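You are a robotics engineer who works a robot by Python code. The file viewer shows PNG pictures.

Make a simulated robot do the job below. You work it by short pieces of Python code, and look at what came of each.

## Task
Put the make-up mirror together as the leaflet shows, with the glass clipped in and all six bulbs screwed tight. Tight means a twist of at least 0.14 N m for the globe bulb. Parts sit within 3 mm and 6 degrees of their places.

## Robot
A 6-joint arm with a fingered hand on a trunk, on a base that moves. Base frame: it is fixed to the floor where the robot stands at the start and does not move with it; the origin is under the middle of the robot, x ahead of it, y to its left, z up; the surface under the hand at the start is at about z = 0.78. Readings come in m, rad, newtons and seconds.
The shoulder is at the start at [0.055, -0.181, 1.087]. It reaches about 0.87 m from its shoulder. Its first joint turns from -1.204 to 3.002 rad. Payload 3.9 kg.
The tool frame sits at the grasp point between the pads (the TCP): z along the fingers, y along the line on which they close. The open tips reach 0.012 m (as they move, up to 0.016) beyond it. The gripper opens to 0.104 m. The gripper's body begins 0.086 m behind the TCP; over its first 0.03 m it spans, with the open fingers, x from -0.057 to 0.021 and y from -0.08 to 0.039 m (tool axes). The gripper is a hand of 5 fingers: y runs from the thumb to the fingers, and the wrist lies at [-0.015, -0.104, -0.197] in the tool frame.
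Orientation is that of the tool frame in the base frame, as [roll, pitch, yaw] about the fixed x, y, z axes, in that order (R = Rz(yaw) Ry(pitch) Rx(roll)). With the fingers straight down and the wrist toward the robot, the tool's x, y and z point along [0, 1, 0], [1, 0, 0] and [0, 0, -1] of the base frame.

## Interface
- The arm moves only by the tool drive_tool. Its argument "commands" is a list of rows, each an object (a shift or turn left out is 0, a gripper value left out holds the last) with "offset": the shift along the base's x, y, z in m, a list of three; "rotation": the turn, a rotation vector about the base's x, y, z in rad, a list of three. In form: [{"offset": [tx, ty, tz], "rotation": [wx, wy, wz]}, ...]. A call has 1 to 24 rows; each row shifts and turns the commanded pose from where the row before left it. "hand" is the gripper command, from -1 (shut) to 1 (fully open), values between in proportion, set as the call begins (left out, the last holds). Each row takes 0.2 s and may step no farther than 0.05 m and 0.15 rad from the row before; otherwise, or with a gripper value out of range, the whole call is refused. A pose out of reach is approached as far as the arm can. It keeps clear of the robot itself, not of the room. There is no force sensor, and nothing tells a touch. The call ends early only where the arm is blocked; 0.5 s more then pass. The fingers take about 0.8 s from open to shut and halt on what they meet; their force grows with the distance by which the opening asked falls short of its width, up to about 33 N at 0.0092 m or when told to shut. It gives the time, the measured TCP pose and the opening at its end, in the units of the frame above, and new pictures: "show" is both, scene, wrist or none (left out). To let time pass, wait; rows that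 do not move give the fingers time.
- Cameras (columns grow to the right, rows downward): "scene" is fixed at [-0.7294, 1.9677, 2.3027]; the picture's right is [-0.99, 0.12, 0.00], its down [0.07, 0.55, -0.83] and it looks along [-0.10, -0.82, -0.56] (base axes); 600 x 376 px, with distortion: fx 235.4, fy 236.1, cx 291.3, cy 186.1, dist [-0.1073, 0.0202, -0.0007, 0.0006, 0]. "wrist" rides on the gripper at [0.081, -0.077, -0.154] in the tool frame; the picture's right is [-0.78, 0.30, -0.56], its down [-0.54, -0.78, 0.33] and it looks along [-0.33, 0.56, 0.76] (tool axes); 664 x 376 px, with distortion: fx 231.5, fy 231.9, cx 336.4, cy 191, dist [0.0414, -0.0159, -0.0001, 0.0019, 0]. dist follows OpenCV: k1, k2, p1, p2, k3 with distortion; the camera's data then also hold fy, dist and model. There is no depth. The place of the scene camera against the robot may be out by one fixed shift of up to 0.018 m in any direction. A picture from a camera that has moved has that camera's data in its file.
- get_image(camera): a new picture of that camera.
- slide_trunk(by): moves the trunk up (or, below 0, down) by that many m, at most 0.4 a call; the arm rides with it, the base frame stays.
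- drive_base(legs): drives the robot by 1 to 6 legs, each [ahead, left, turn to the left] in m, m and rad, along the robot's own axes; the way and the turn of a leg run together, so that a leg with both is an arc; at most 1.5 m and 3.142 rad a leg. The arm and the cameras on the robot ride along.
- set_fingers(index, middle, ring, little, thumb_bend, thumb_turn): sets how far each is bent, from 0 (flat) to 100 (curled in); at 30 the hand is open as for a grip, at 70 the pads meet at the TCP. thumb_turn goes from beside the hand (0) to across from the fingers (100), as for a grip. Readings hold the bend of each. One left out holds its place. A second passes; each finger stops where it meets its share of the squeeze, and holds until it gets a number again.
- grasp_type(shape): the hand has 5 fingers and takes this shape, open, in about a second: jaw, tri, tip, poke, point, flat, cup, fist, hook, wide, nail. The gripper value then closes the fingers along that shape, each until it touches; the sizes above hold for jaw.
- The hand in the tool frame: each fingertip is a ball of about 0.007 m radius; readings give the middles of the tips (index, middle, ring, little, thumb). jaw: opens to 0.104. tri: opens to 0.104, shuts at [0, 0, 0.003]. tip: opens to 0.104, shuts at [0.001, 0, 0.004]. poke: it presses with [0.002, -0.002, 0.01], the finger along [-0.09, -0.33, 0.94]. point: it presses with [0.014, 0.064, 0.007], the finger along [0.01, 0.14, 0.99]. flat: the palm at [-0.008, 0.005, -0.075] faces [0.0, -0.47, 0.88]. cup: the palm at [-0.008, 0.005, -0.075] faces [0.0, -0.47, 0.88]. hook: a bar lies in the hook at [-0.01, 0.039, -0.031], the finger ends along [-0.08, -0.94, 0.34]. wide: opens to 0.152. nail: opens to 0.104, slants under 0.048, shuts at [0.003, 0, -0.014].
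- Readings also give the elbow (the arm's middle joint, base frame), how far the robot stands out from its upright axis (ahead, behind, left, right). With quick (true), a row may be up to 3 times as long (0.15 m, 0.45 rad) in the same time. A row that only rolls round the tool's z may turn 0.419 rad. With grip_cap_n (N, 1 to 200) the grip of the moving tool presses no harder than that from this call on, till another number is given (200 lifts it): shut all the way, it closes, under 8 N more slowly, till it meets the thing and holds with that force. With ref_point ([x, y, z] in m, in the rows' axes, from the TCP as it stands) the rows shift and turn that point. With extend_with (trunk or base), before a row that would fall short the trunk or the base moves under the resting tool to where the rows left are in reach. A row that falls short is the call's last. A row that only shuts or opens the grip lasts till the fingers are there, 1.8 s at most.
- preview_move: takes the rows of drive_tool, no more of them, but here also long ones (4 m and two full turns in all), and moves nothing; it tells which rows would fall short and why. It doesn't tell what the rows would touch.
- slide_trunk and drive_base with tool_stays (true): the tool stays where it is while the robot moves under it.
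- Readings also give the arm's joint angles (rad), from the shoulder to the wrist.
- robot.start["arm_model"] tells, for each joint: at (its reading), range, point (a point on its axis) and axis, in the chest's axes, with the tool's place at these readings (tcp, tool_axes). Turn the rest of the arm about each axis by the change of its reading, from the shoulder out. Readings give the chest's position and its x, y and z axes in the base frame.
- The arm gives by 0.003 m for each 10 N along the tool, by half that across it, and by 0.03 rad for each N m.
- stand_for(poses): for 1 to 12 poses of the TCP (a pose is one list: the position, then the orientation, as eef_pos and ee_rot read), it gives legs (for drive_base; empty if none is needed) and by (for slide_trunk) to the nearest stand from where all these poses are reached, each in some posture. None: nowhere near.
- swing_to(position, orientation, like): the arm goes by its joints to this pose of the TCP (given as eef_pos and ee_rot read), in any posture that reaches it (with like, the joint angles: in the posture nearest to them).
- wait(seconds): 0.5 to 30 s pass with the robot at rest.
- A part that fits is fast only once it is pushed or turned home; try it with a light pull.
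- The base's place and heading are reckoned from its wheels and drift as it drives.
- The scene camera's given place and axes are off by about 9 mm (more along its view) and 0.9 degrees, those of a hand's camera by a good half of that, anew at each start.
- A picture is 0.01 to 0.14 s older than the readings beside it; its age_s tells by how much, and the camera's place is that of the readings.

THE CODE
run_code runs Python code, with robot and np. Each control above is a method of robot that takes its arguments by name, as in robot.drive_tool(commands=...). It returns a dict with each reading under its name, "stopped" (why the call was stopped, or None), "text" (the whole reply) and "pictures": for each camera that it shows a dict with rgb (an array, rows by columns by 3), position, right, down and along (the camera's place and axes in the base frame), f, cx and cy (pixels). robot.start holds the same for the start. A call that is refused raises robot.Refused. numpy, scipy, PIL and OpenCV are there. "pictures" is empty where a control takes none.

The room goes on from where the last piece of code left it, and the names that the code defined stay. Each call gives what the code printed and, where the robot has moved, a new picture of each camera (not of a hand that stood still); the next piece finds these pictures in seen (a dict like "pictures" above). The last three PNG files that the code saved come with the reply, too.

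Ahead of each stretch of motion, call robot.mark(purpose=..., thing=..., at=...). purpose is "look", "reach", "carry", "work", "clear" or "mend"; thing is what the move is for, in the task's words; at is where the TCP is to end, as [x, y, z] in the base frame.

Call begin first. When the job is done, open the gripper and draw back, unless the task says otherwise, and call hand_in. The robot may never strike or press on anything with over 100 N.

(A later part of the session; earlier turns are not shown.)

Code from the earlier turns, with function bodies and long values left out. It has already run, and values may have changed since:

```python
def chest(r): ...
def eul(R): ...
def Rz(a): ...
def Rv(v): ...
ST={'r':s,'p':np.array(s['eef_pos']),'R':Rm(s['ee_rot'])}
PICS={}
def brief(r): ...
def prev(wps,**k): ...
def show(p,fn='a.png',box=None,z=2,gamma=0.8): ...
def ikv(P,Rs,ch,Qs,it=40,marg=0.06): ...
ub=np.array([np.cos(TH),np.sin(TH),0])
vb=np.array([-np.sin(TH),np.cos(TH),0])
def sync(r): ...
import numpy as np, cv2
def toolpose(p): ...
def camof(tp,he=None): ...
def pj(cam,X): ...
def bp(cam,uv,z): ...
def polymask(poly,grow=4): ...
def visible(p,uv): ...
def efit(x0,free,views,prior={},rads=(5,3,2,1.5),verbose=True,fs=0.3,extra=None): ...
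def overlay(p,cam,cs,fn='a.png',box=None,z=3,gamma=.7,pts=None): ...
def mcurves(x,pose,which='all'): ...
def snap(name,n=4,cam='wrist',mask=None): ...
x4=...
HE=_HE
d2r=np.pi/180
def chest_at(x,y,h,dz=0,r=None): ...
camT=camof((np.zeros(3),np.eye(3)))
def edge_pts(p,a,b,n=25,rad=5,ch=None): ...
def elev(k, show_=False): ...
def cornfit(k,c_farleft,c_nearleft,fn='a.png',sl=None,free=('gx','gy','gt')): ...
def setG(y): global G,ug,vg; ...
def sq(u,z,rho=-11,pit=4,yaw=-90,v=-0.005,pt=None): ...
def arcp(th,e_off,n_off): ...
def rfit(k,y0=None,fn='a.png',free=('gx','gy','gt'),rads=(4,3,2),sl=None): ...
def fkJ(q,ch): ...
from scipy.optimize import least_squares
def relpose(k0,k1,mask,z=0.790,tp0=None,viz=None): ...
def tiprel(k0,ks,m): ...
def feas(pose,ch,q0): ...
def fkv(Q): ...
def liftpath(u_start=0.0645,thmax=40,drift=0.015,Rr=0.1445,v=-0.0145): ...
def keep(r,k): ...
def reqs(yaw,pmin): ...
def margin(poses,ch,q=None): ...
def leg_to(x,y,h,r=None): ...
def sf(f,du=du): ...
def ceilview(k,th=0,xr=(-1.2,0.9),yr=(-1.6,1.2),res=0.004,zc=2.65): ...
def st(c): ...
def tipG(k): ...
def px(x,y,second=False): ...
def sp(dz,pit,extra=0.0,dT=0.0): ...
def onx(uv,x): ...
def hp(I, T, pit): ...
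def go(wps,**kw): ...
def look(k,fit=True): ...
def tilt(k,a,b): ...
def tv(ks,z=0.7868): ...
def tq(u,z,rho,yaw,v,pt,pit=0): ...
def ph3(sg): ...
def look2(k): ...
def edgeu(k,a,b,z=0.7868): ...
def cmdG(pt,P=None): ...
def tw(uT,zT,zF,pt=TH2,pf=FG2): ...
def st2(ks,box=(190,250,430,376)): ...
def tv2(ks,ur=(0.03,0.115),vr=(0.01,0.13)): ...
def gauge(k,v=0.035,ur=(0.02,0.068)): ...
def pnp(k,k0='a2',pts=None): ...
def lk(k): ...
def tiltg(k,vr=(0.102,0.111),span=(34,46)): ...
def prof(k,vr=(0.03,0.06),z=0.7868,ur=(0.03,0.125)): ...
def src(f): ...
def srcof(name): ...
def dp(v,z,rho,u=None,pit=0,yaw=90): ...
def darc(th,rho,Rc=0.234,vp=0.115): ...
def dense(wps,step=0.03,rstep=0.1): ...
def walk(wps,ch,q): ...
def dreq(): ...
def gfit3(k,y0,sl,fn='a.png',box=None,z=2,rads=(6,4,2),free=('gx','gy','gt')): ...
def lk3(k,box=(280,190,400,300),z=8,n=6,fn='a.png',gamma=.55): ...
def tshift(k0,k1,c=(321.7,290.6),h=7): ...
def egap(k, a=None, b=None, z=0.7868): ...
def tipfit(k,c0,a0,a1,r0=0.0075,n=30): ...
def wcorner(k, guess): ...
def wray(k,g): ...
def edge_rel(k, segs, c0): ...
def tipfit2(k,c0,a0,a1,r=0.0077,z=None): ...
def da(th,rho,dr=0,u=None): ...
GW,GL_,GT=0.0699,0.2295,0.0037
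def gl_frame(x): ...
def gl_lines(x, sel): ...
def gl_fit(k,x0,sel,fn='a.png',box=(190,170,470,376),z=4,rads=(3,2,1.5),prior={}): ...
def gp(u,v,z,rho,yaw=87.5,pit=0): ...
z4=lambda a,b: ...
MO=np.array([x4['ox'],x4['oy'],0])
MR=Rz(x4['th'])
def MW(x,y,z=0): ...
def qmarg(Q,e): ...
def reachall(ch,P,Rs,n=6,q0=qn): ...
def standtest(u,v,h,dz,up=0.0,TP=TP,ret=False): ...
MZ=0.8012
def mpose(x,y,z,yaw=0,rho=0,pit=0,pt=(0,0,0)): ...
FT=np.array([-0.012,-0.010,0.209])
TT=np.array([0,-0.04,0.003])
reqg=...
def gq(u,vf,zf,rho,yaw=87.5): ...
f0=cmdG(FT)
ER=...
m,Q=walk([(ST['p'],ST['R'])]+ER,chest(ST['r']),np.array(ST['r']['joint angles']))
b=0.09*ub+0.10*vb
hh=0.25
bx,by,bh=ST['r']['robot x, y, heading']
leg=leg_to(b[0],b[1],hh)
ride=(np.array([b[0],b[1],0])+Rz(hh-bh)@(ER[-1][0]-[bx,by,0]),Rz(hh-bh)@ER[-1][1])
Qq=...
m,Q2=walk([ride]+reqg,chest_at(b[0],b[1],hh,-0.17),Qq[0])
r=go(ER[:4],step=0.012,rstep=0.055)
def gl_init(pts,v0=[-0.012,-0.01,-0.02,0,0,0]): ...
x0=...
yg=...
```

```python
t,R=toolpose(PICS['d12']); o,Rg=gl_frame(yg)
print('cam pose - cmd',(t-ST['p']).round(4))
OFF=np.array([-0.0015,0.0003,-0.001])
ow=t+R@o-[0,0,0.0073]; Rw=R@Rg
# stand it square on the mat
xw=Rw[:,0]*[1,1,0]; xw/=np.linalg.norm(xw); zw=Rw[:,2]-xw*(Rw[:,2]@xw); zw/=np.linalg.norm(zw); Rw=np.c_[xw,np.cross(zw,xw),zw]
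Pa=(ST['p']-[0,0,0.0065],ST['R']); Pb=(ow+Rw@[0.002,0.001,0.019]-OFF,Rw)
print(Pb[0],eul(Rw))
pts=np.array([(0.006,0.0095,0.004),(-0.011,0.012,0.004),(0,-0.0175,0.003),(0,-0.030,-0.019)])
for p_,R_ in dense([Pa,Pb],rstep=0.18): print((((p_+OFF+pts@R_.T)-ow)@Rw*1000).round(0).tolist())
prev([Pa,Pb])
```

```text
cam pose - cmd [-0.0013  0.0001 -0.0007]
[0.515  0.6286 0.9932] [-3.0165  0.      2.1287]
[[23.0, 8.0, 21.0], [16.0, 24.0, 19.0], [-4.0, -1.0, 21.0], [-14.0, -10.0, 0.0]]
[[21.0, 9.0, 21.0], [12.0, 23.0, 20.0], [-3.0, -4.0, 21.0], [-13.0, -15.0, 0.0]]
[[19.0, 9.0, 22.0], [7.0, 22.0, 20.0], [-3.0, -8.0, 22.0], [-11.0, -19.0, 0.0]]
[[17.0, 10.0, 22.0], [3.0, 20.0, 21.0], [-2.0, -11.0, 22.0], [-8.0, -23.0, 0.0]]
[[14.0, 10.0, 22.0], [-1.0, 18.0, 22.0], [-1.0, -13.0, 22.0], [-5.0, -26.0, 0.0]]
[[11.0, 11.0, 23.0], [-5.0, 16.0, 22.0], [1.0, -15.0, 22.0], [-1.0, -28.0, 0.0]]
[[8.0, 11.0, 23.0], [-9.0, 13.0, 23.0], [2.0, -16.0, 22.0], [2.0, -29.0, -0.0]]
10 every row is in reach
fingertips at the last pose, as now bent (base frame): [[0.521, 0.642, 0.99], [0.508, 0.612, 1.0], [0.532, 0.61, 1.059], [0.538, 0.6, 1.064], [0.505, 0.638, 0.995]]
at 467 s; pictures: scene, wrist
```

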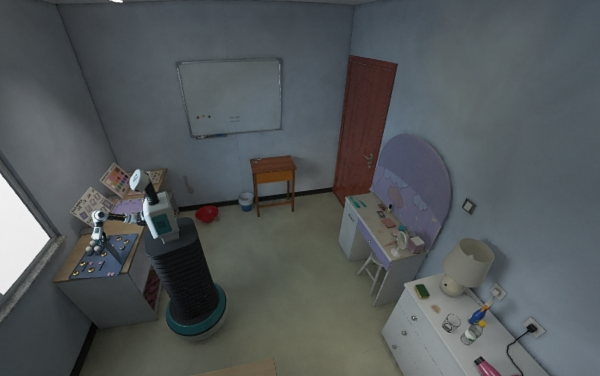

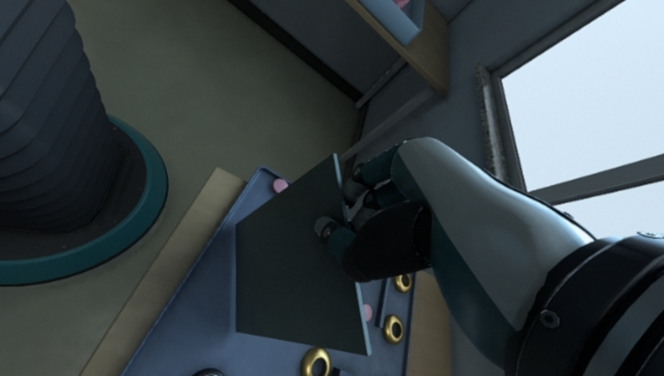

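```python
robot.mark(purpose='mend',thing='glass: square the grip',at=[float(a) for a in Pb[0]])
go([Pa],step=0.003)
r=robot.set_fingers(index=68,middle=66,thumb_bend=52,thumb_turn=100); ST['r']=r; print(r['fingertips'],r['bend'])
r=go([Pb],rstep=0.12); print(r['fingertips'],r['bend'])
snap('d13',n=4); show(PICS['d13'],'b.png',box=(190,120,470,376),z=4,gamma=.5)
```

```text
t 468.3 pos [0.5166, 0.6402, 0.9931] rot [3.14, -0.004, -3.121] gap 0.0085 q [0.389, 0.503, 0.0, 1.857, 1.136, -1.787, -0.777] stopped None
  err mm [ 0.7 -0.1 -1.2] rad [ 0.002  0.004 -0.004]
[[0.0058, 0.0145, 0.0027], [-0.008, 0.008, 0.0081], [-0.0248, -0.0044, -0.0661], [-0.0369, -0.0052, -0.0707], [0.0038, -0.0156, -0.001]] [66.0, 66.0, 100.0, 100.0, 55.0, 100.0]
t 472.0 pos [0.5168, 0.6305, 0.991] rot [-3.023, -0.009, 2.128] gap 0.0191 q [0.276, 0.262, 0.0, 2.059, 0.34, -1.782, 0.016] stopped None
  err mm [ 1.8  1.9 -2.2] rad [ 0.011 -0.001 -0.001]
[[0.0072, 0.0135, 0.0021], [-0.008, 0.008, 0.0081], [-0.0248, -0.0044, -0.0661], [-0.0369, -0.0052, -0.0707], [-0.0009, -0.0204, 0.0]] [67.0, 66.0, 100.0, 100.0, 57.0, 100.0]
d13 5 tcp [0.5137 0.6292 0.9915] err mm [-1.3714  0.5923 -1.7363] rot err [ 0.013   0.0018 -0.0026]
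at 472 s; pictures: scene, wrist, b.png
```

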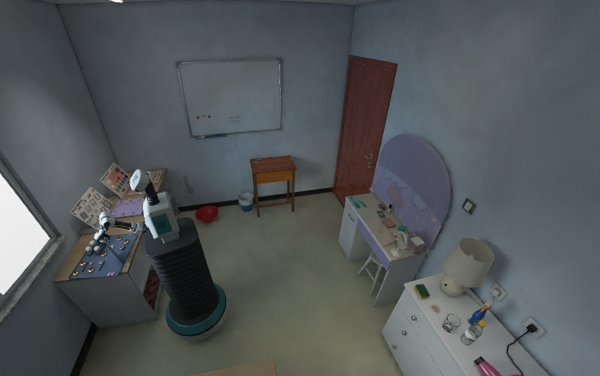

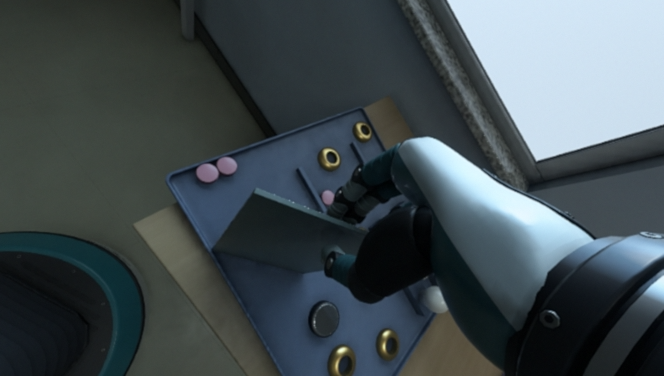

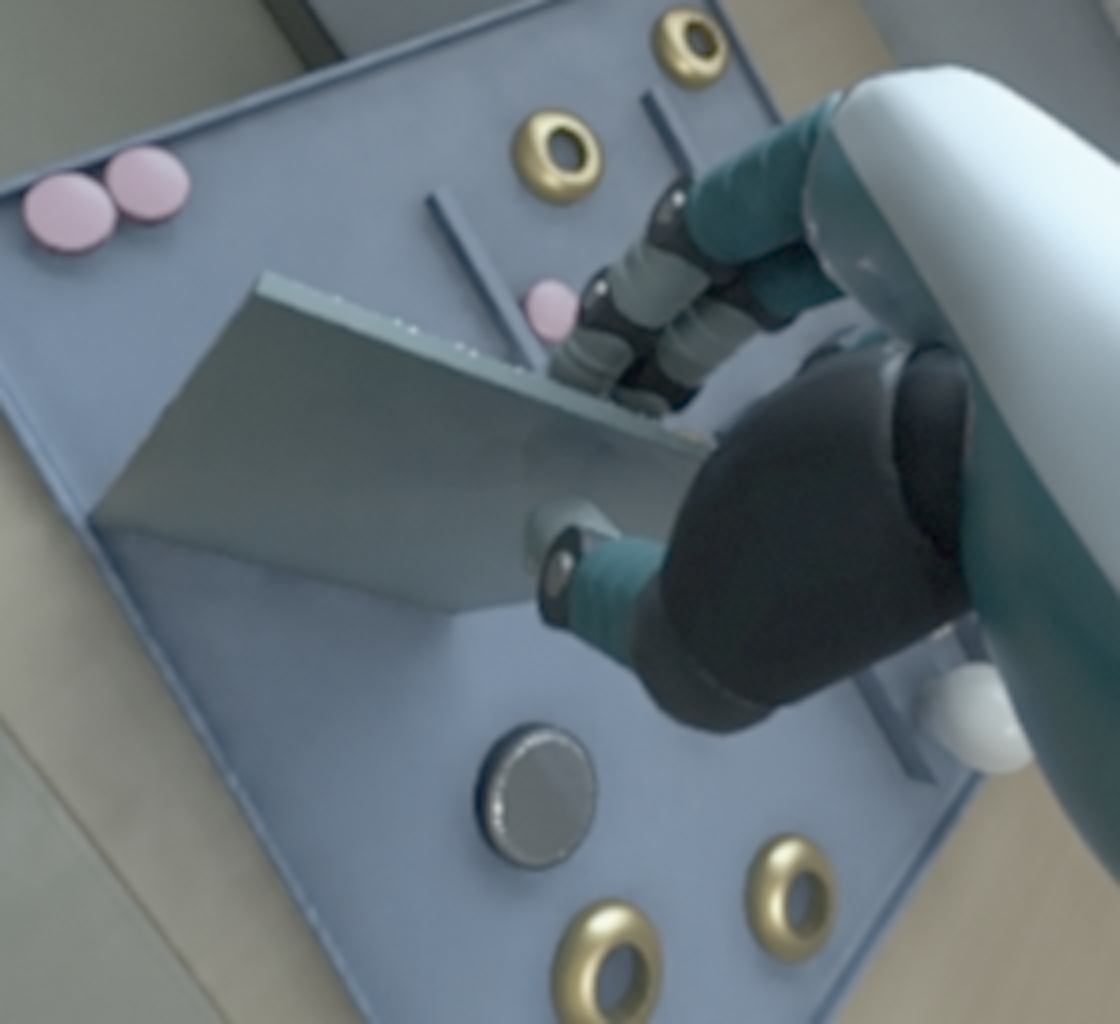

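```python
x0=gl_init([((GW,0,0),z4(256,288)),((GW,0,GL_),z4(88,518)),((-GW,0,GL_),z4(450,615)),((0,0,0),z4(560,412))],[0,0,-0.02,0,0,0])
yg=gl_fit('d13',x0,[('top',0.03,0.7),('topf',0.03,0.4),('near',0.05,0.95),('far',0.75,0.97),('foot',0.05,0.95)],box=(190,120,470,376),rads=(5,3,2,1.5))
```

```text
[ 0.0006  0.0091  0.0137  0.0375 -0.0499 -0.1658] [-1.3 -0.1  2.6  0.8 -3.4 -0.4  1.7 -0.2  0.  -0.  -0. ]
n 98 med|r| 0.068 rms 0.244
  x=2.34(0.26) y=-7.06(0.88) z=-14.74(2.19) a=-6.34(2.61) b=-36.36(2.22) c=-183.99(3.97)
corners (glass frame, over mat) [[-47.5, 83.8, 223.3], [39.7, -25.4, 223.7], [-67.3, 67.2, -4.8], [20.0, -42.0, -4.4]]
tips in glass coords [[1.6, 21.1, 16.9], [-12.1, 12.8, 23.3], [-0.2, -13.8, 14.7]]
at 472 s; pictures: a.png
```

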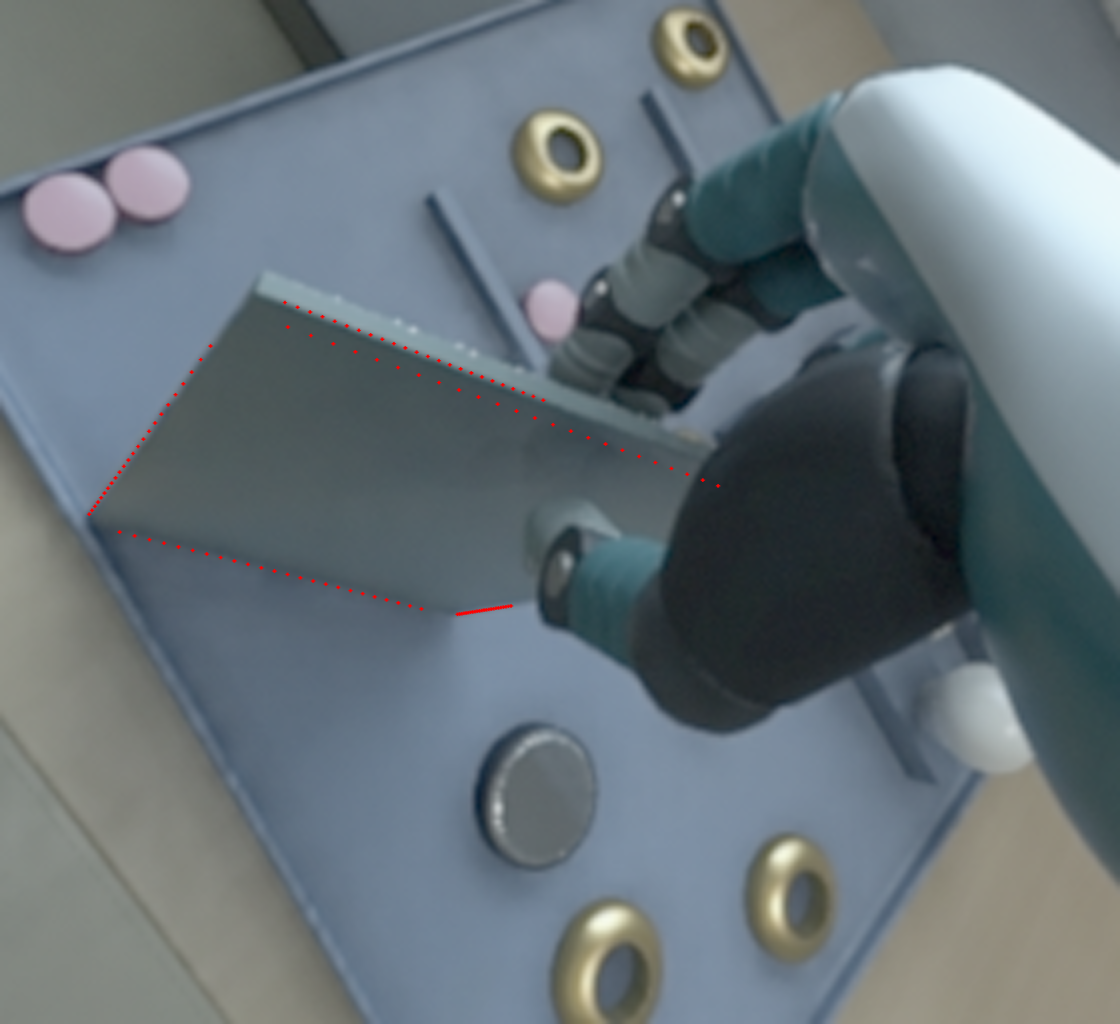

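```python
r=robot.set_fingers(index=70,thumb_bend=82); ST['r']=r; print(r['finger_gap'],r['fingertips'],r['bend'])
snap('d14',n=3); snap('d14',n=4); show(PICS['d14'],'b.png',box=(190,120,470,376),z=4,gamma=.5)
```

```text
0.0017 [[0.0073, 0.0168, 0.0074], [-0.0056, 0.0138, 0.0087], [-0.0248, -0.0044, -0.0661], [-0.0369, -0.0052, -0.0707], [0.0032, 0.0039, -0.0029]] [58.0, 61.0, 100.0, 100.0, 71.0, 100.0]
d14 4 tcp [0.5137 0.6294 0.9921] err mm [-1.3291  0.7943 -1.1476] rot err [ 0.012   0.0001 -0.0007]
d14 5 tcp [0.5137 0.6294 0.9921] err mm [-1.3291  0.7943 -1.1476] rot err [ 0.012   0.0001 -0.0007]
at 473 s; pictures: scene, wrist, b.png
```

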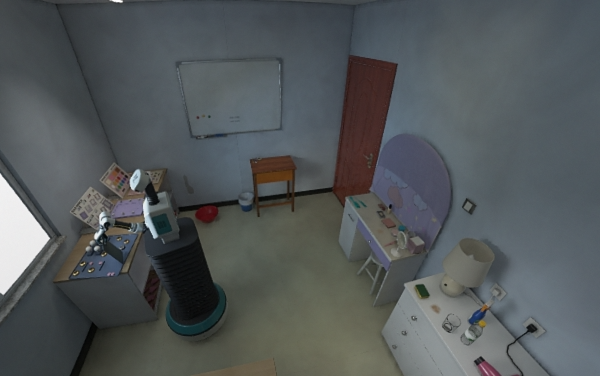

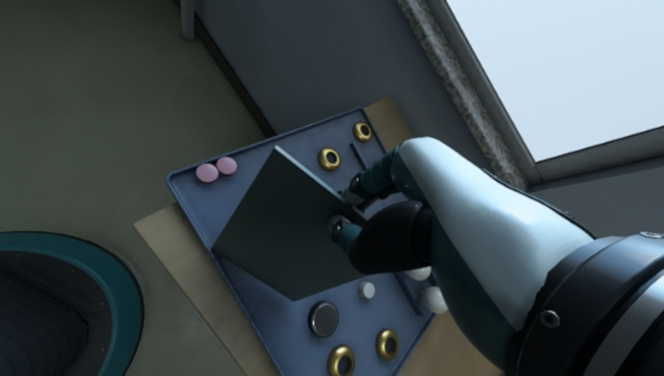

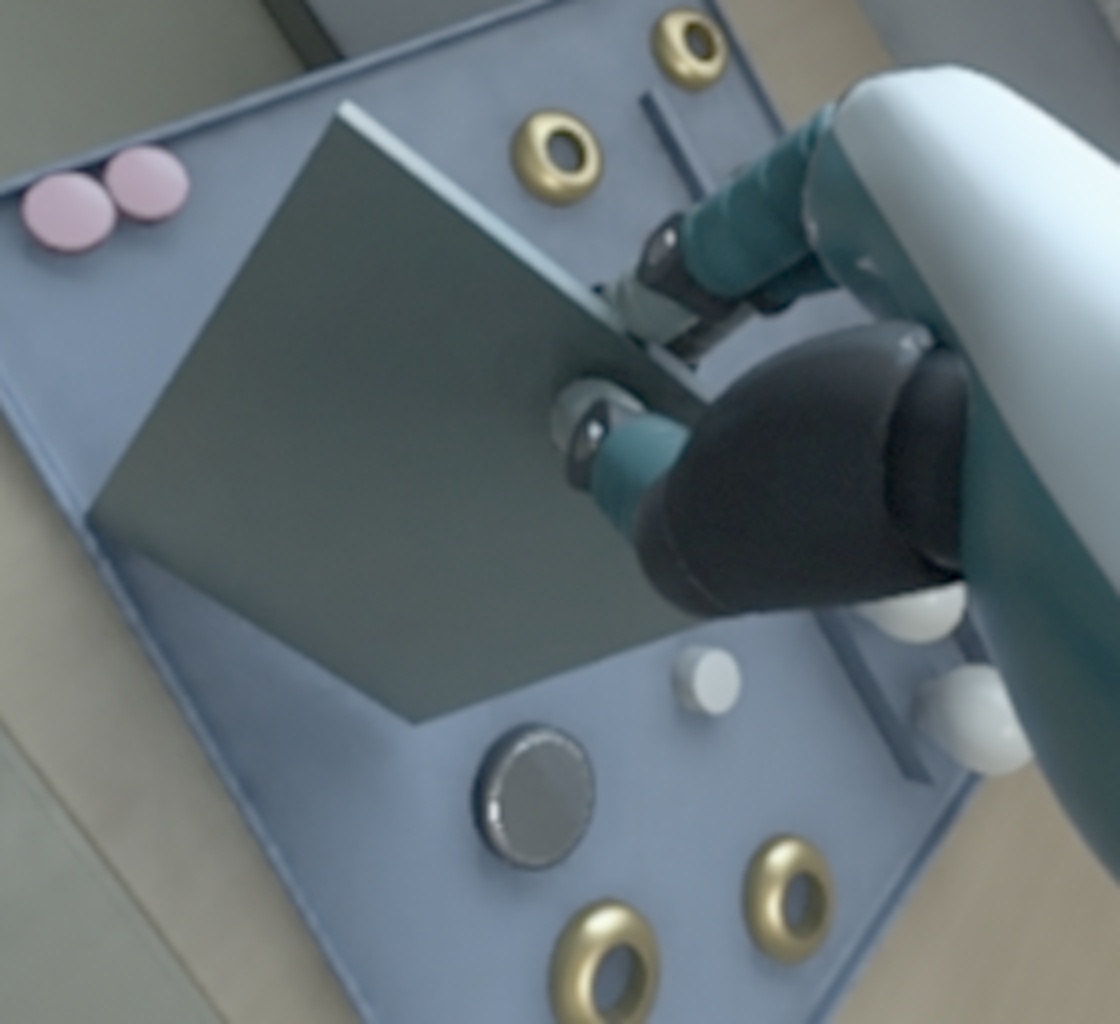

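```python
x0=gl_init([((GW,0,0),z4(337,110)),((GW,0,GL_),z4(85,517)),((-GW,0,GL_),z4(416,726))],[0,0.01,-0.02,0.1,0,0.2])
yg=gl_fit('d14',x0,[('top',0.03,0.45),('near',0.05,0.95),('far',0.55,0.97),('foot',0.05,0.95)],box=(190,120,470,376),rads=(3,2,1.5))
```

```text
[ 0.0059  0.012  -0.0183  0.1596 -0.0613  0.1322] [-0.  0. -0. -0.  0. -0.  0. -0.  0.]
n 94 med|r| 0.035 rms 0.06
  x=5.82(0.19) y=10.90(0.48) z=-19.34(0.74) a=159.08(1.90) b=-57.61(1.81) c=128.71(4.12)
corners (glass frame, over mat) [[-14.8, 106.0, 221.6], [36.2, -23.8, 231.5], [-66.9, 68.6, 1.2], [-15.9, -61.2, 11.2]]
tips in glass coords [[4.0, 9.7, 25.3], [-9.1, 8.7, 27.7], [-2.3, -4.0, 17.5]]
at 473 s; pictures: a.png
```

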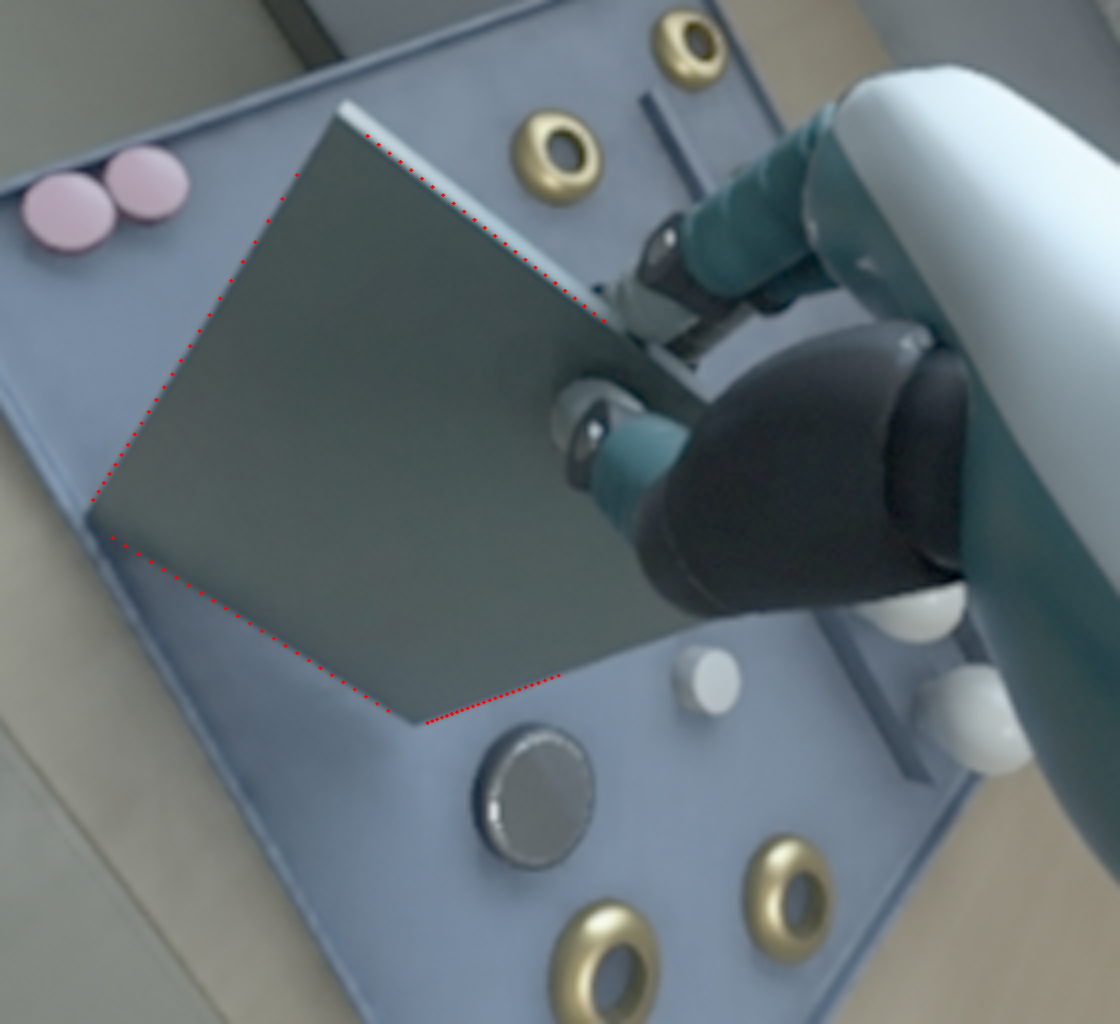

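```python
robot.mark(purpose='carry',thing='glass',at=[float(a) for a in mpose(0.07,0,0,0,5,pt=FT)[0]])
c=cmdG(np.zeros(3)); print(c)
L1=(ST['p']+[0,0,0.018],Rv(-4*d2r*ST['R'][:,0])@ST['R']); L2=gp(c[0]+0.01,c[1]-0.02,c[2]+0.06,10,yaw=28)
print(L2[0]); prev([L1,L2])
r=go([L1+(0.006,),L2+(0.012,0.05)]); print(r['finger_gap'],r['fingertips'],r['bend'])
snap('d15',n=4); show(PICS['d15'],'b.png',box=(190,120,470,376),z=4,gamma=.5)
```

```text
[0.0016 0.0295 0.2087]
[0.5264 0.6094 1.0532]
3 every row is in reach
fingertips at the last pose, as now bent (base frame): [[0.537, 0.625, 1.049], [0.543, 0.614, 1.046], [0.526, 0.581, 1.117], [0.531, 0.57, 1.122], [0.527, 0.614, 1.055]]
t 475.2 pos [0.5263, 0.6093, 1.0529] rot [2.963, 0.0, 2.131] gap 0.0014 q [0.106, 0.606, 0.0, 2.283, 0.548, -1.438, 0.265] stopped None
  err mm [-0.1 -0.1 -0.3] rad [ 0.002 -0.003  0.004]
0.0014 [[0.0073, 0.0168, 0.0074], [-0.0056, 0.0138, 0.0087], [-0.0248, -0.0044, -0.0661], [-0.0369, -0.0052, -0.0707], [0.0032, 0.0039, -0.0029]] [59.0, 61.0, 100.0, 100.0, 71.0, 100.0]
d15 5 tcp [0.5256 0.6098 1.052 ] err mm [-0.8089  0.3834 -1.229 ] rot err [0.0046 0.0006 0.0031]
at 475 s; pictures: scene, wrist, b.png
```

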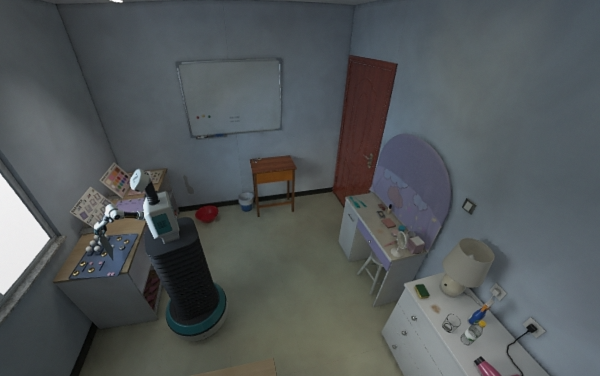

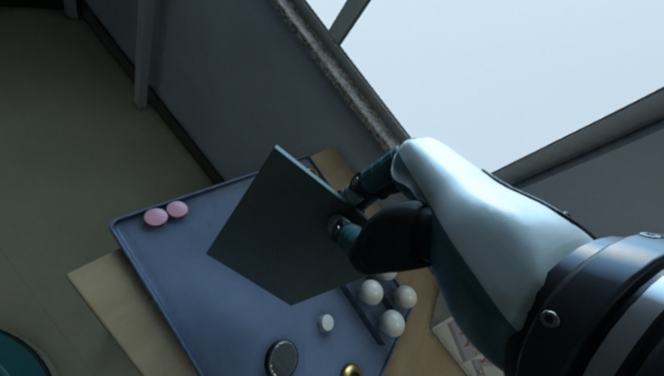

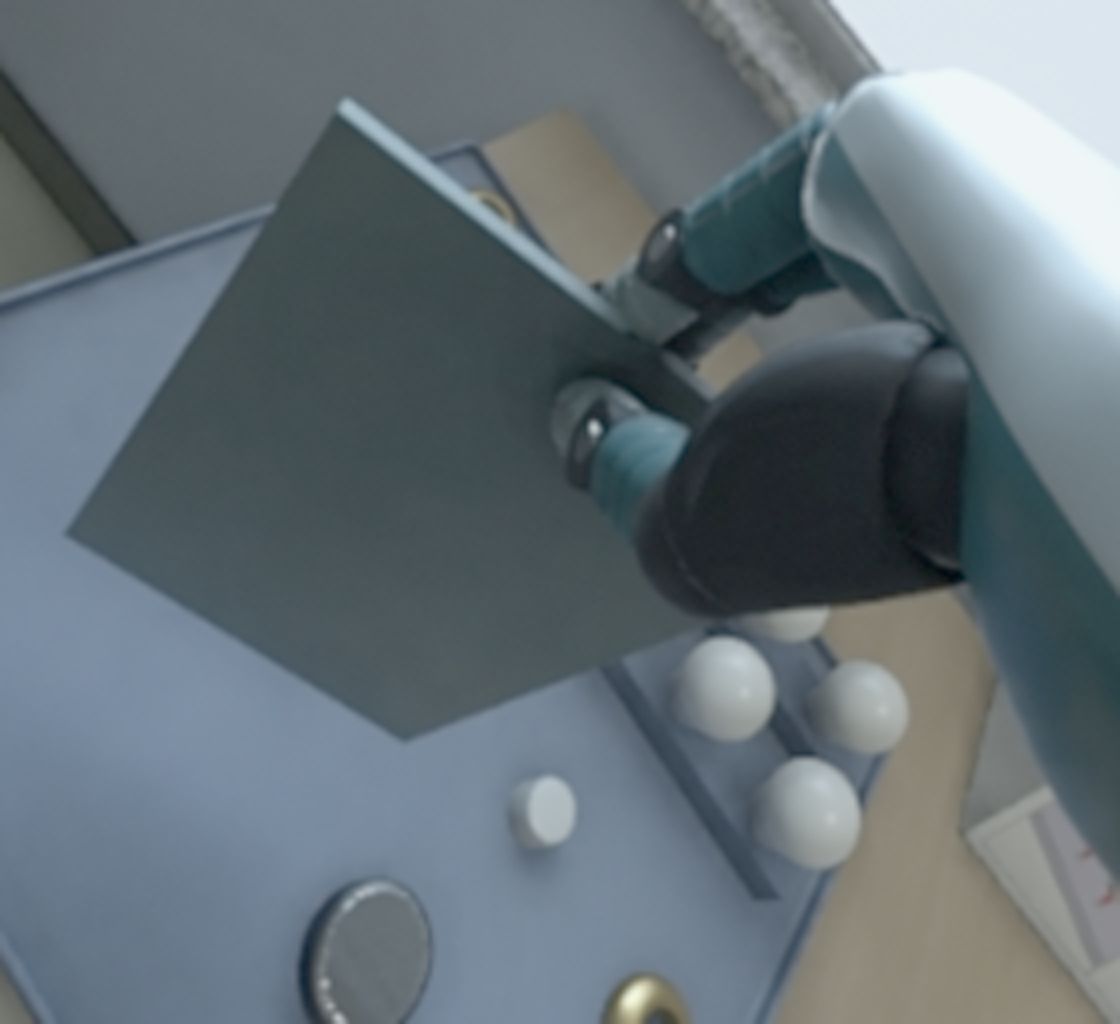

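```python
x0=gl_init([((GW,0,0),z4(337,109)),((GW,0,GL_),z4(66,533)),((-GW,0,GL_),z4(405,743))],[0,0.01,-0.02,0.1,0,0.2])
yg=gl_fit('d15',x0,[('top',0.03,0.45),('near',0.05,0.95),('far',0.55,0.97),('foot',0.05,0.95)],box=(190,120,470,376),rads=(3,2,1.5),fn=None)
def gplace(xf,zf,th,y=0,yaw=0,pit=0):
    # tool pose that puts the middle of the glass's foot (back edge) at (xf,y,zf), the glass th degrees over the flat
    o,Rg=gl_frame(yg); Pf,Rw=mpose(xf,y,zf,yaw,90-th,pit); Pf=Pf+OFF; R=Rw@Rg.T
    return Pf-R@(o+Rg@[0,0,GL_])-OFF,R
reqg=[gplace(0.03,0.035,90),gplace(0.07,-0.004,80),gplace(0.114,-0.004,60),gplace(0.114,-0.004,52),mpose(-0.10,0.0,0.05,0,45,pt=TT),mpose(-0.135,0.0,0.008,0,45,pt=TT)]
bx,by,bh=ST['r']['robot x, y, heading']
for (u,v,hh,dzz) in [(0.09,0.10,0.25,-0.17),(0.07,0.12,0.2,-0.17),(0.06,0.12,0.2,-0.13),(0.05,0.1,0.3,-0.15)]:
    b=u*ub+v*vb; ride=(np.array([b[0],b[1],0])+Rz(hh-bh)@(ST['p']-[bx,by,0]),Rz(hh-bh)@ST['R']); print((u,v,hh),(ride[0]-MO)@MR)
    m,Q2=walk([ride,reqg[0]],chest_at(b[0],b[1],hh,0),np.array(ST['r']['joint angles'])); print(m.round(2))
    Qq,e=ikv([reqg[0][0]],[reqg[0][1]],chest_at(b[0],b[1],hh,dzz),Q2[-1],it=40,marg=0)
    m,Q2=walk(reqg,chest_at(b[0],b[1],hh,dzz),Qq[0]); print(m.round(2),np.abs(np.diff(Q2,axis=0)).max().round(2))
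```

```text
[ 0.006   0.0118 -0.0188  0.19   -0.0534  0.1284] [-0.  0. -0. -0.  0. -0.  0. -0.  0.]
n 96 med|r| 0.024 rms 0.048
  x=5.88(0.20) y=11.65(0.48) z=-19.07(0.70) a=192.19(1.95) b=-51.22(1.82) c=123.32(3.44)
corners (glass frame, over mat) [[-8.2, 83.7, 286.8], [41.6, -46.8, 291.9], [-8.2, 74.7, 57.4], [41.7, -55.8, 62.6]]
tips in glass coords [[3.7, 9.8, 24.9], [-9.4, 8.8, 27.3], [-2.5, -4.2, 17.5]]
(0.09, 0.1, 0.25) [-0.1171  0.0021  1.0532]
[0.24 0.35 0.45 0.56 0.52 0.49]
[0.25 0.38 0.53 0.55 0.53 0.49 0.47 0.44 0.38 0.37 0.36 0.34 0.32 0.24 0.16] 0.15
(0.07, 0.12, 0.2) [-0.1493 -0.0028  1.0532]
[0.24 0.35 0.46 0.55 0.51 0.47 0.44]
[0.32 0.44 0.48 0.5  0.51 0.53 0.54 0.5  0.37 0.36 0.35 0.33 0.31 0.24 0.16] 0.14
(0.06, 0.12, 0.2) [-0.1593 -0.0028  1.0532]
[0.24 0.34 0.44 0.54 0.52 0.49 0.46 0.43]
[0.42 0.45 0.46 0.48 0.49 0.5  0.5  0.39 0.26 0.24 0.22 0.2  0.17 0.1  0.02] 0.14
(0.05, 0.1, 0.3) [-0.1463  0.0272  1.0532]
[0.24 0.35 0.46 0.57 0.59 0.56 0.53]
[0.37 0.5  0.58 0.6  0.61 0.62 0.53 0.41 0.27 0.27 0.26 0.25 0.24 0.17 0.09] 0.15
at 475 s; pictures: none, as the robot has not moved
```

```python
b=0.07*ub+0.12*vb; hh=0.2; leg=leg_to(b[0],b[1],hh); print(b,leg)
r=robot.drive_base(legs=[leg]); sync(r); print(r['text'].split('time:')[0],r['robot x, y, heading'],r['stopped']); brief(r); print(r['fingertips'])
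p=snap('e1',n=6); show(p,'a.png',z=2)
```

```text
[0.0571 0.1267 0.    ] [-0.1029076987524378, -0.571995991990291, -0.20999999999999996]
 [0.056, 0.1373, 0.189] None
t 480.0 pos [0.5579, -0.0714, 1.0538] rot [2.962, 0.002, 1.913] gap 0.0014 q [0.106, 0.607, 0.0, 2.285, 0.548, -1.438, 0.267] stopped None
[[0.0073, 0.0168, 0.0074], [-0.0056, 0.0138, 0.0087], [-0.0248, -0.0044, -0.0661], [-0.0369, -0.0052, -0.0707], [0.0032, 0.0039, -0.0029]]
e1 7 tcp [ 0.557  -0.0699  1.0527] err mm [-0.9182  1.4858 -1.1486] rot err [ 0.0024  0.0062 -0.001 ]
at 480 s; pictures: scene, wrist, a.png
```

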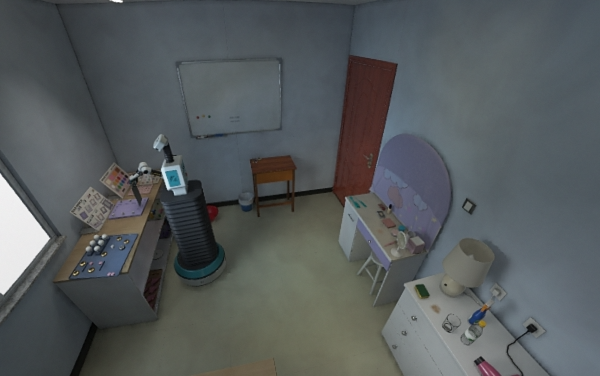

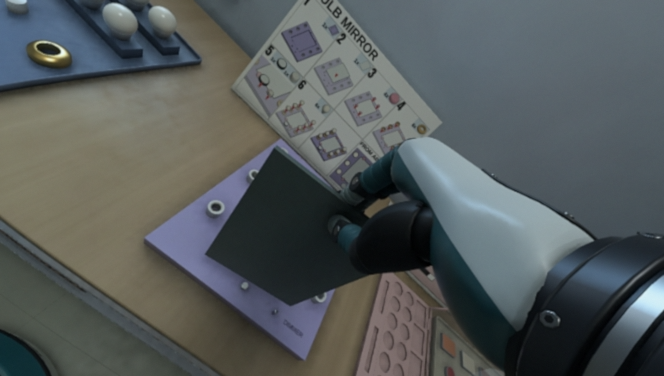

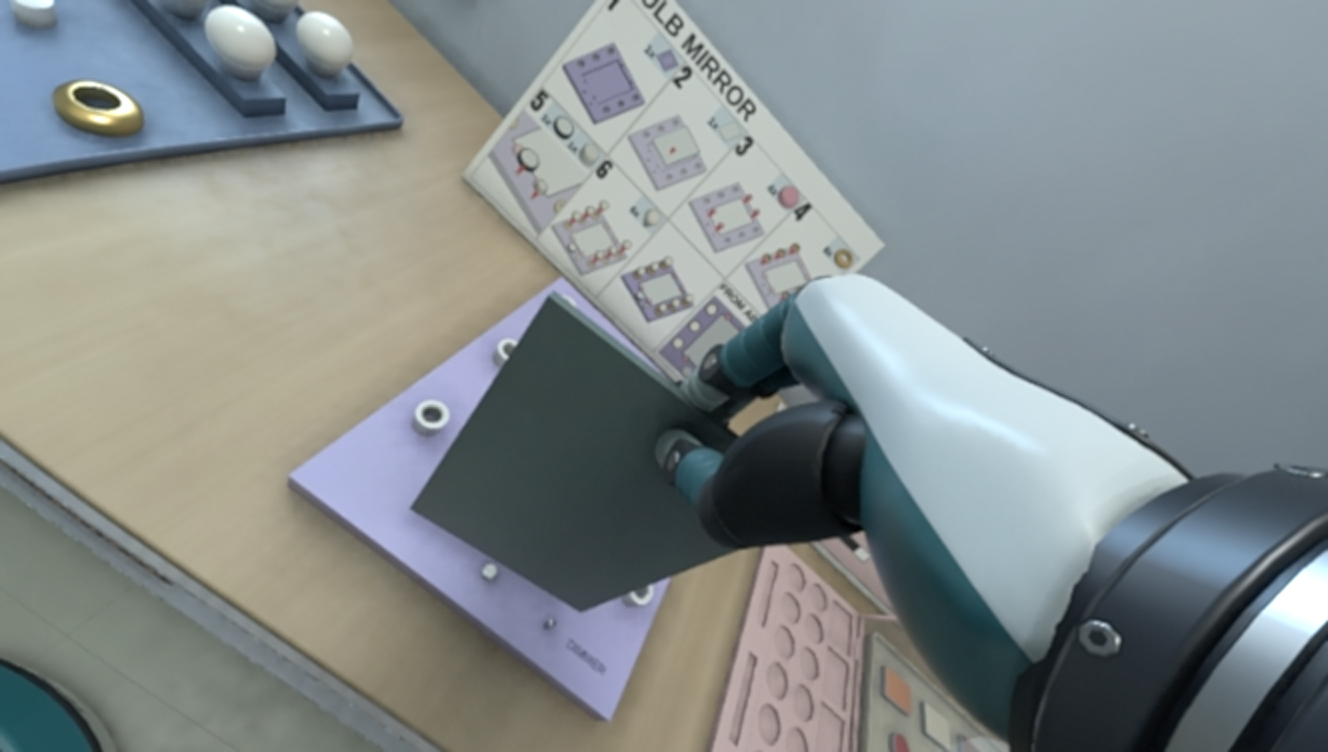

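```python
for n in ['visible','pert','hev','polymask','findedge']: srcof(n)
print(HE)
cam=camof(toolpose(PICS['e1']))
X=bp(cam,[(145,238),(305,359),(280,139.5)],0.8012); print((X-MO)@MR)
print((bp(cam,[(215.3,207.5)],0.819)-MO)@MR)
```

```text
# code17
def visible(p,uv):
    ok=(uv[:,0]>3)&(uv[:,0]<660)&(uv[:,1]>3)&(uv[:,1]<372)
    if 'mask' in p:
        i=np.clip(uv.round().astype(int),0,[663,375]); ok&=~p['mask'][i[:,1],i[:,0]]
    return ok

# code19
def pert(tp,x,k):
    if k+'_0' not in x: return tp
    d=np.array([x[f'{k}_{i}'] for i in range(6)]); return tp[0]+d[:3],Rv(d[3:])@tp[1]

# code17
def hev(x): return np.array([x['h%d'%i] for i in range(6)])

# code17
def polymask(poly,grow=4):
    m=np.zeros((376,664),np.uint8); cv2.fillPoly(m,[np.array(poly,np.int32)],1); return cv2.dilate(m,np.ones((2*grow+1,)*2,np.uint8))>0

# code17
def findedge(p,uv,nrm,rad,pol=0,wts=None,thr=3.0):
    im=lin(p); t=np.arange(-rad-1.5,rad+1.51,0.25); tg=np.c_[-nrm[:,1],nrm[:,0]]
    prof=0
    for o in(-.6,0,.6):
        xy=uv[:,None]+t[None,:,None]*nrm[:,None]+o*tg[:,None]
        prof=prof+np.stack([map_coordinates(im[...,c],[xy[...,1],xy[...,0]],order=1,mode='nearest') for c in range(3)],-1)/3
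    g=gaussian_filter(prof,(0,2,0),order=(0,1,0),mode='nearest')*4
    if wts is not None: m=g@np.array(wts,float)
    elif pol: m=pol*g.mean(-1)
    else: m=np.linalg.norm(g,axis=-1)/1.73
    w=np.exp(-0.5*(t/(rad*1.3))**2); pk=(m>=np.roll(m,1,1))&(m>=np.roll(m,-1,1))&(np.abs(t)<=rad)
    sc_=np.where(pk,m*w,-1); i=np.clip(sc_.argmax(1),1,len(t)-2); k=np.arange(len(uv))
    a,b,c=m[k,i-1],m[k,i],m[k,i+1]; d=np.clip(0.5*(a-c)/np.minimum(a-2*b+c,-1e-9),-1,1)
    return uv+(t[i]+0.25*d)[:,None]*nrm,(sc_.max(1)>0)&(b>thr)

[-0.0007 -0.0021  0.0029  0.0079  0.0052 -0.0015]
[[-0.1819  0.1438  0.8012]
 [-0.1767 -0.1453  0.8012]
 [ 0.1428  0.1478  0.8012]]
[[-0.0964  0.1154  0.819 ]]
at 480 s; pictures: none, as the robot has not moved
```

```python
HANDP=[(664,232),(600,236),(540,205),(490,170),(432,135),(405,137),(360,160),(345,190),(335,205),(325,230),(345,262),(360,278),(432,268),(440,295),(470,345),(510,376),(664,376)]
def glass_poly(y):
    o,R=gl_frame(y); C=np.array([(GW,0,0),(GW,GT,0),(-GW,GT,0),(-GW,0,0),(-GW,0,GL_),(-GW,GT,GL_),(GW,GT,GL_),(GW,0,GL_)]); uv=pj(camT,o+C@R.T)
    return cv2.convexHull(uv.astype(np.float32))[:,0]
MP=dict(ox=x4['ox'],oy=x4['oy'],oz=x4['oz'],th=x4['th'],ta=0.,tb=0.)
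def mfit(k,x0=None,polys=(),free=('ox','oy','oz','th'),rads=(6,4,2,1.5),fn='a.png',box=None,z=2,skip=(),prior={},hand=None):
    p=PICS[k]; m=polymask(hand or HANDP,3)
    for q in polys: m|=polymask(q,3)
    p['mask']=m; cam=camof(toolpose(p))
    f=lambda x:(cam,[c for c in mcurves(x4,[x[a] for a in ('ox','oy','oz','th','ta','tb')]) if not c[0].startswith(tuple(skip))])
    y=efit(dict(x0 or MP),list(free),[(p,f)],rads=rads,prior=prior)
    if fn:
        cs=[(c[0],c[1][visible(p,pj(cam,c[1]))]) for c in f(y)[1]]; overlay(p,cam,[c for c in cs if len(c[1])],fn,box=box,z=z)
    return y
def setM(y):
    global MO,MR,MZ
    MP.update(y); MO=np.array([y['ox'],y['oy'],0]); MR=Rz(y['th']); MZ=y['oz']
y=mfit('e1',dict(MP,ox=MP['ox']+0.003),[glass_poly(yg)],box=(120,110,420,376),z=4)
```

```text
n 140 med|r| 0.082 rms 0.31
  ox=722.06(0.17) oy=-56.16(0.15) oz=800.99(0.43) th=114.07(1.09)
at 480 s; pictures: a.png
```

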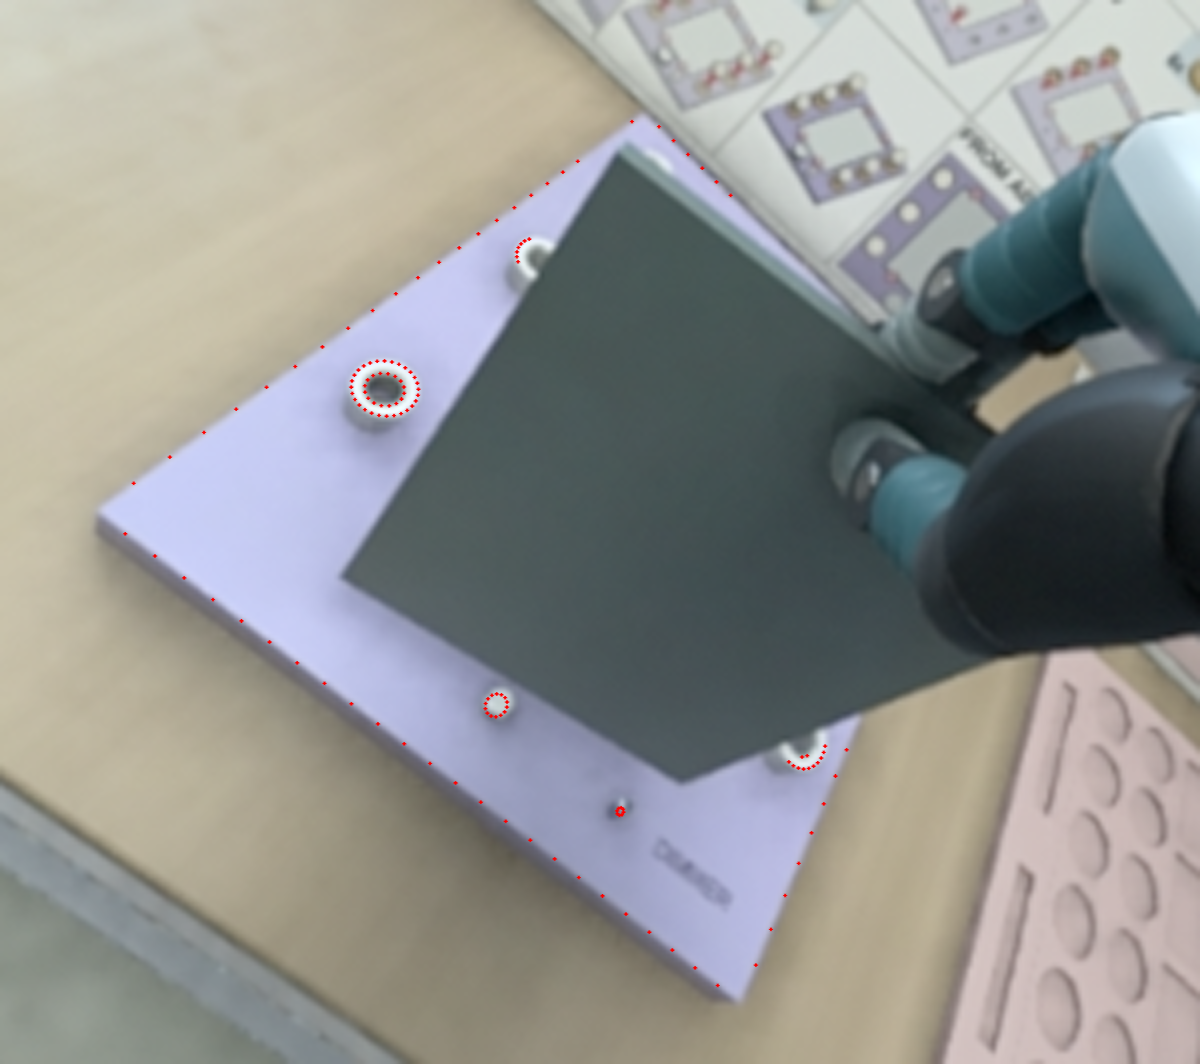

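```python
y=mfit('e1',y,[glass_poly(yg)],skip=('bn','kn','mg'),fn=None,rads=(2,1.5)); setM(y); OFF=np.array([-0.001,0.001,-0.001])
H1=gplace(0.045,0.030,86); print(H1[0]); prev([H1])
go([H1],step=0.025,rstep=0.06)
r=robot.slide_trunk(by=-0.17,tool_stays=True); print(r['text'].split('time:')[0],r['stopped']); brief(r); print((np.array(r['eef_pos'])-ST['p'])*1000); ST['r']=r
p=snap('e2',n=6); show(p,'a.png',z=2)
```

```text
n 98 med|r| 0.082 rms 0.152
  ox=722.11(0.28) oy=-56.11(0.18) oz=800.91(0.46) th=114.42(1.52)
[ 0.7471 -0.0604  1.0392]
5 every row is in reach
fingertips at the last pose, as now bent (base frame): [[0.762, -0.05, 1.037], [0.764, -0.063, 1.034], [0.733, -0.092, 1.101], [0.734, -0.105, 1.105], [0.749, -0.058, 1.042]]
t 482.4 pos [0.7449, -0.0601, 1.0391] rot [2.88, -0.032, 1.81] gap 0.001 q [0.609, 0.274, 0.0, 1.524, 0.34, -1.223, -0.042] stopped None
  err mm [-2.2  0.3 -0.1] rad [ 0.001  0.003 -0.005]
 None
t 485.6 pos [0.7467, -0.0596, 1.0396] rot [2.881, -0.035, 1.812] gap 0.0009 q [0.991, 0.325, 0.0, 1.717, 0.386, -1.674, 0.047] stopped None
[-0.3973  0.7898  0.3676]
e2 7 tcp [ 0.7452 -0.0577  1.04  ] err mm [-1.9121  2.7305  0.7397] rot err [ 0.0084  0.0051 -0.0045]
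at 486 s; pictures: scene, wrist, a.png
```

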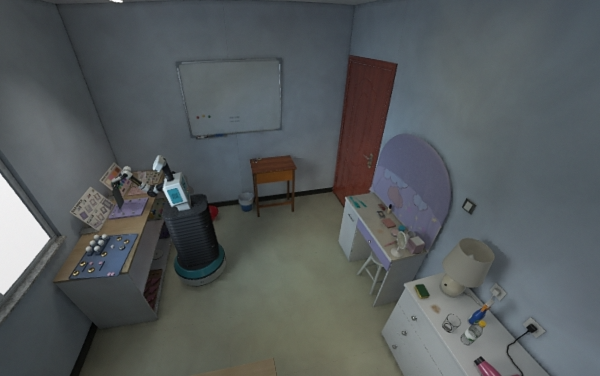

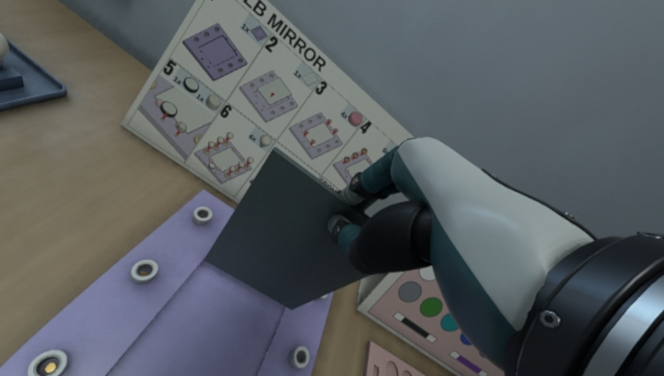

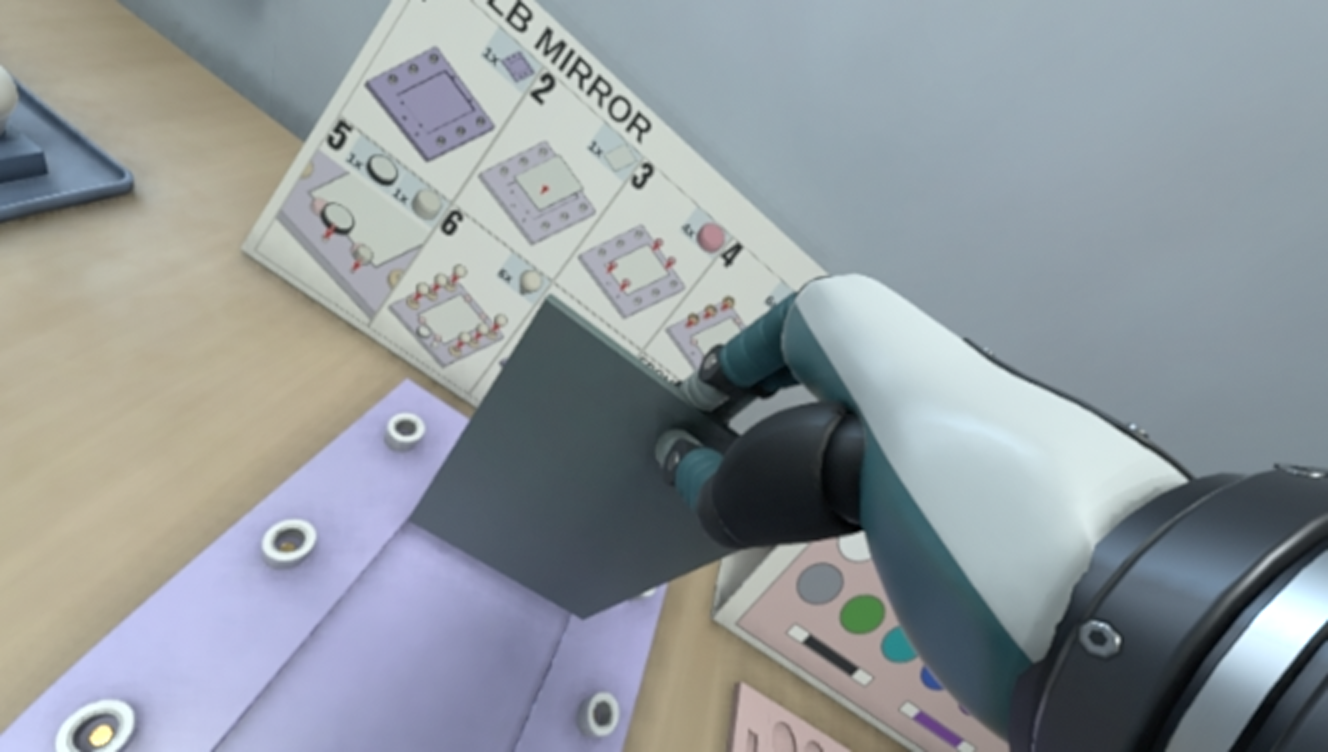

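```python
GSEL=[('top',0.03,0.45),('near',0.05,0.95),('far',0.55,0.97),('foot',0.05,0.95)]
def gm(k,y=None):
    t,R=toolpose(PICS[k]); o,Rg=gl_frame(y or yg)
    C=np.array([(t+R@(o+Rg@np.array(c))-MO-[0,0,MZ])@MR for c in [(GW,0,0),(-GW,0,0),(GW,0,GL_),(-GW,0,GL_)]])*1000
    print('glass in mirror frame: top L,R',C[:2].round(1).tolist(),'foot L,R',C[2:].round(1).tolist()); return C
import io,contextlib
def quiet(f,*a,**k):
    with contextlib.redirect_stdout(io.StringIO()): return f(*a,**k)
yg=gl_fit('e2',yg,GSEL,box=(180,120,470,376),rads=(5,3,2,1.5),fn='b.png')
y=mfit('e2',None,[glass_poly(yg)],skip=('bn','kn','mg'),box=(0,150,400,376),z=3); setM(y); gm('e2')
p=PICS['e2']; cam=camof(toolpose(p))
for a,b in [((200,267),(112,370)),((284,311),(263,370))]:
    uv=edge_pts(p,a,b,rad=3); print(((bp(cam,uv,MZ)-MO)@MR*1000).round(1)[::6,:2].tolist())
```

```text
n 95 med|r| 0.062 rms 0.305
  x=6.01(0.21) y=14.18(0.55) z=-20.13(0.80) a=233.50(2.30) b=-61.08(2.02) c=102.27(3.73)
corners (glass frame, over mat) [[189.2, -595.0, 279.4], [197.9, -734.5, 280.2], [195.2, -596.1, 49.9], [203.9, -735.6, 50.8]]
tips in glass coords [[3.5, 8.7, 26.1], [-9.2, 6.9, 29.3], [-2.5, -5.7, 19.3]]
n 194 med|r| 0.083 rms 0.188
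  ox=721.44(0.10) oy=-55.52(0.08) oz=800.74(0.23) th=112.28(0.71)
glass in mirror frame: top L,R [[29.9, 71.2, 262.1], [32.4, -68.5, 263.0]] foot L,R [[35.8, 69.9, 32.7], [38.3, -69.9, 33.6]]
[[39.5, 71.9], [0.9, 72.0], [-31.2, 72.1], [-58.5, 72.3], [-82.3, 72.6]]
[[45.2, -71.6], [24.0, -71.9], [4.7, -72.0], [-13.0, -71.6], [-29.1, -72.7]]
at 486 s; pictures: b.png, a.png
```

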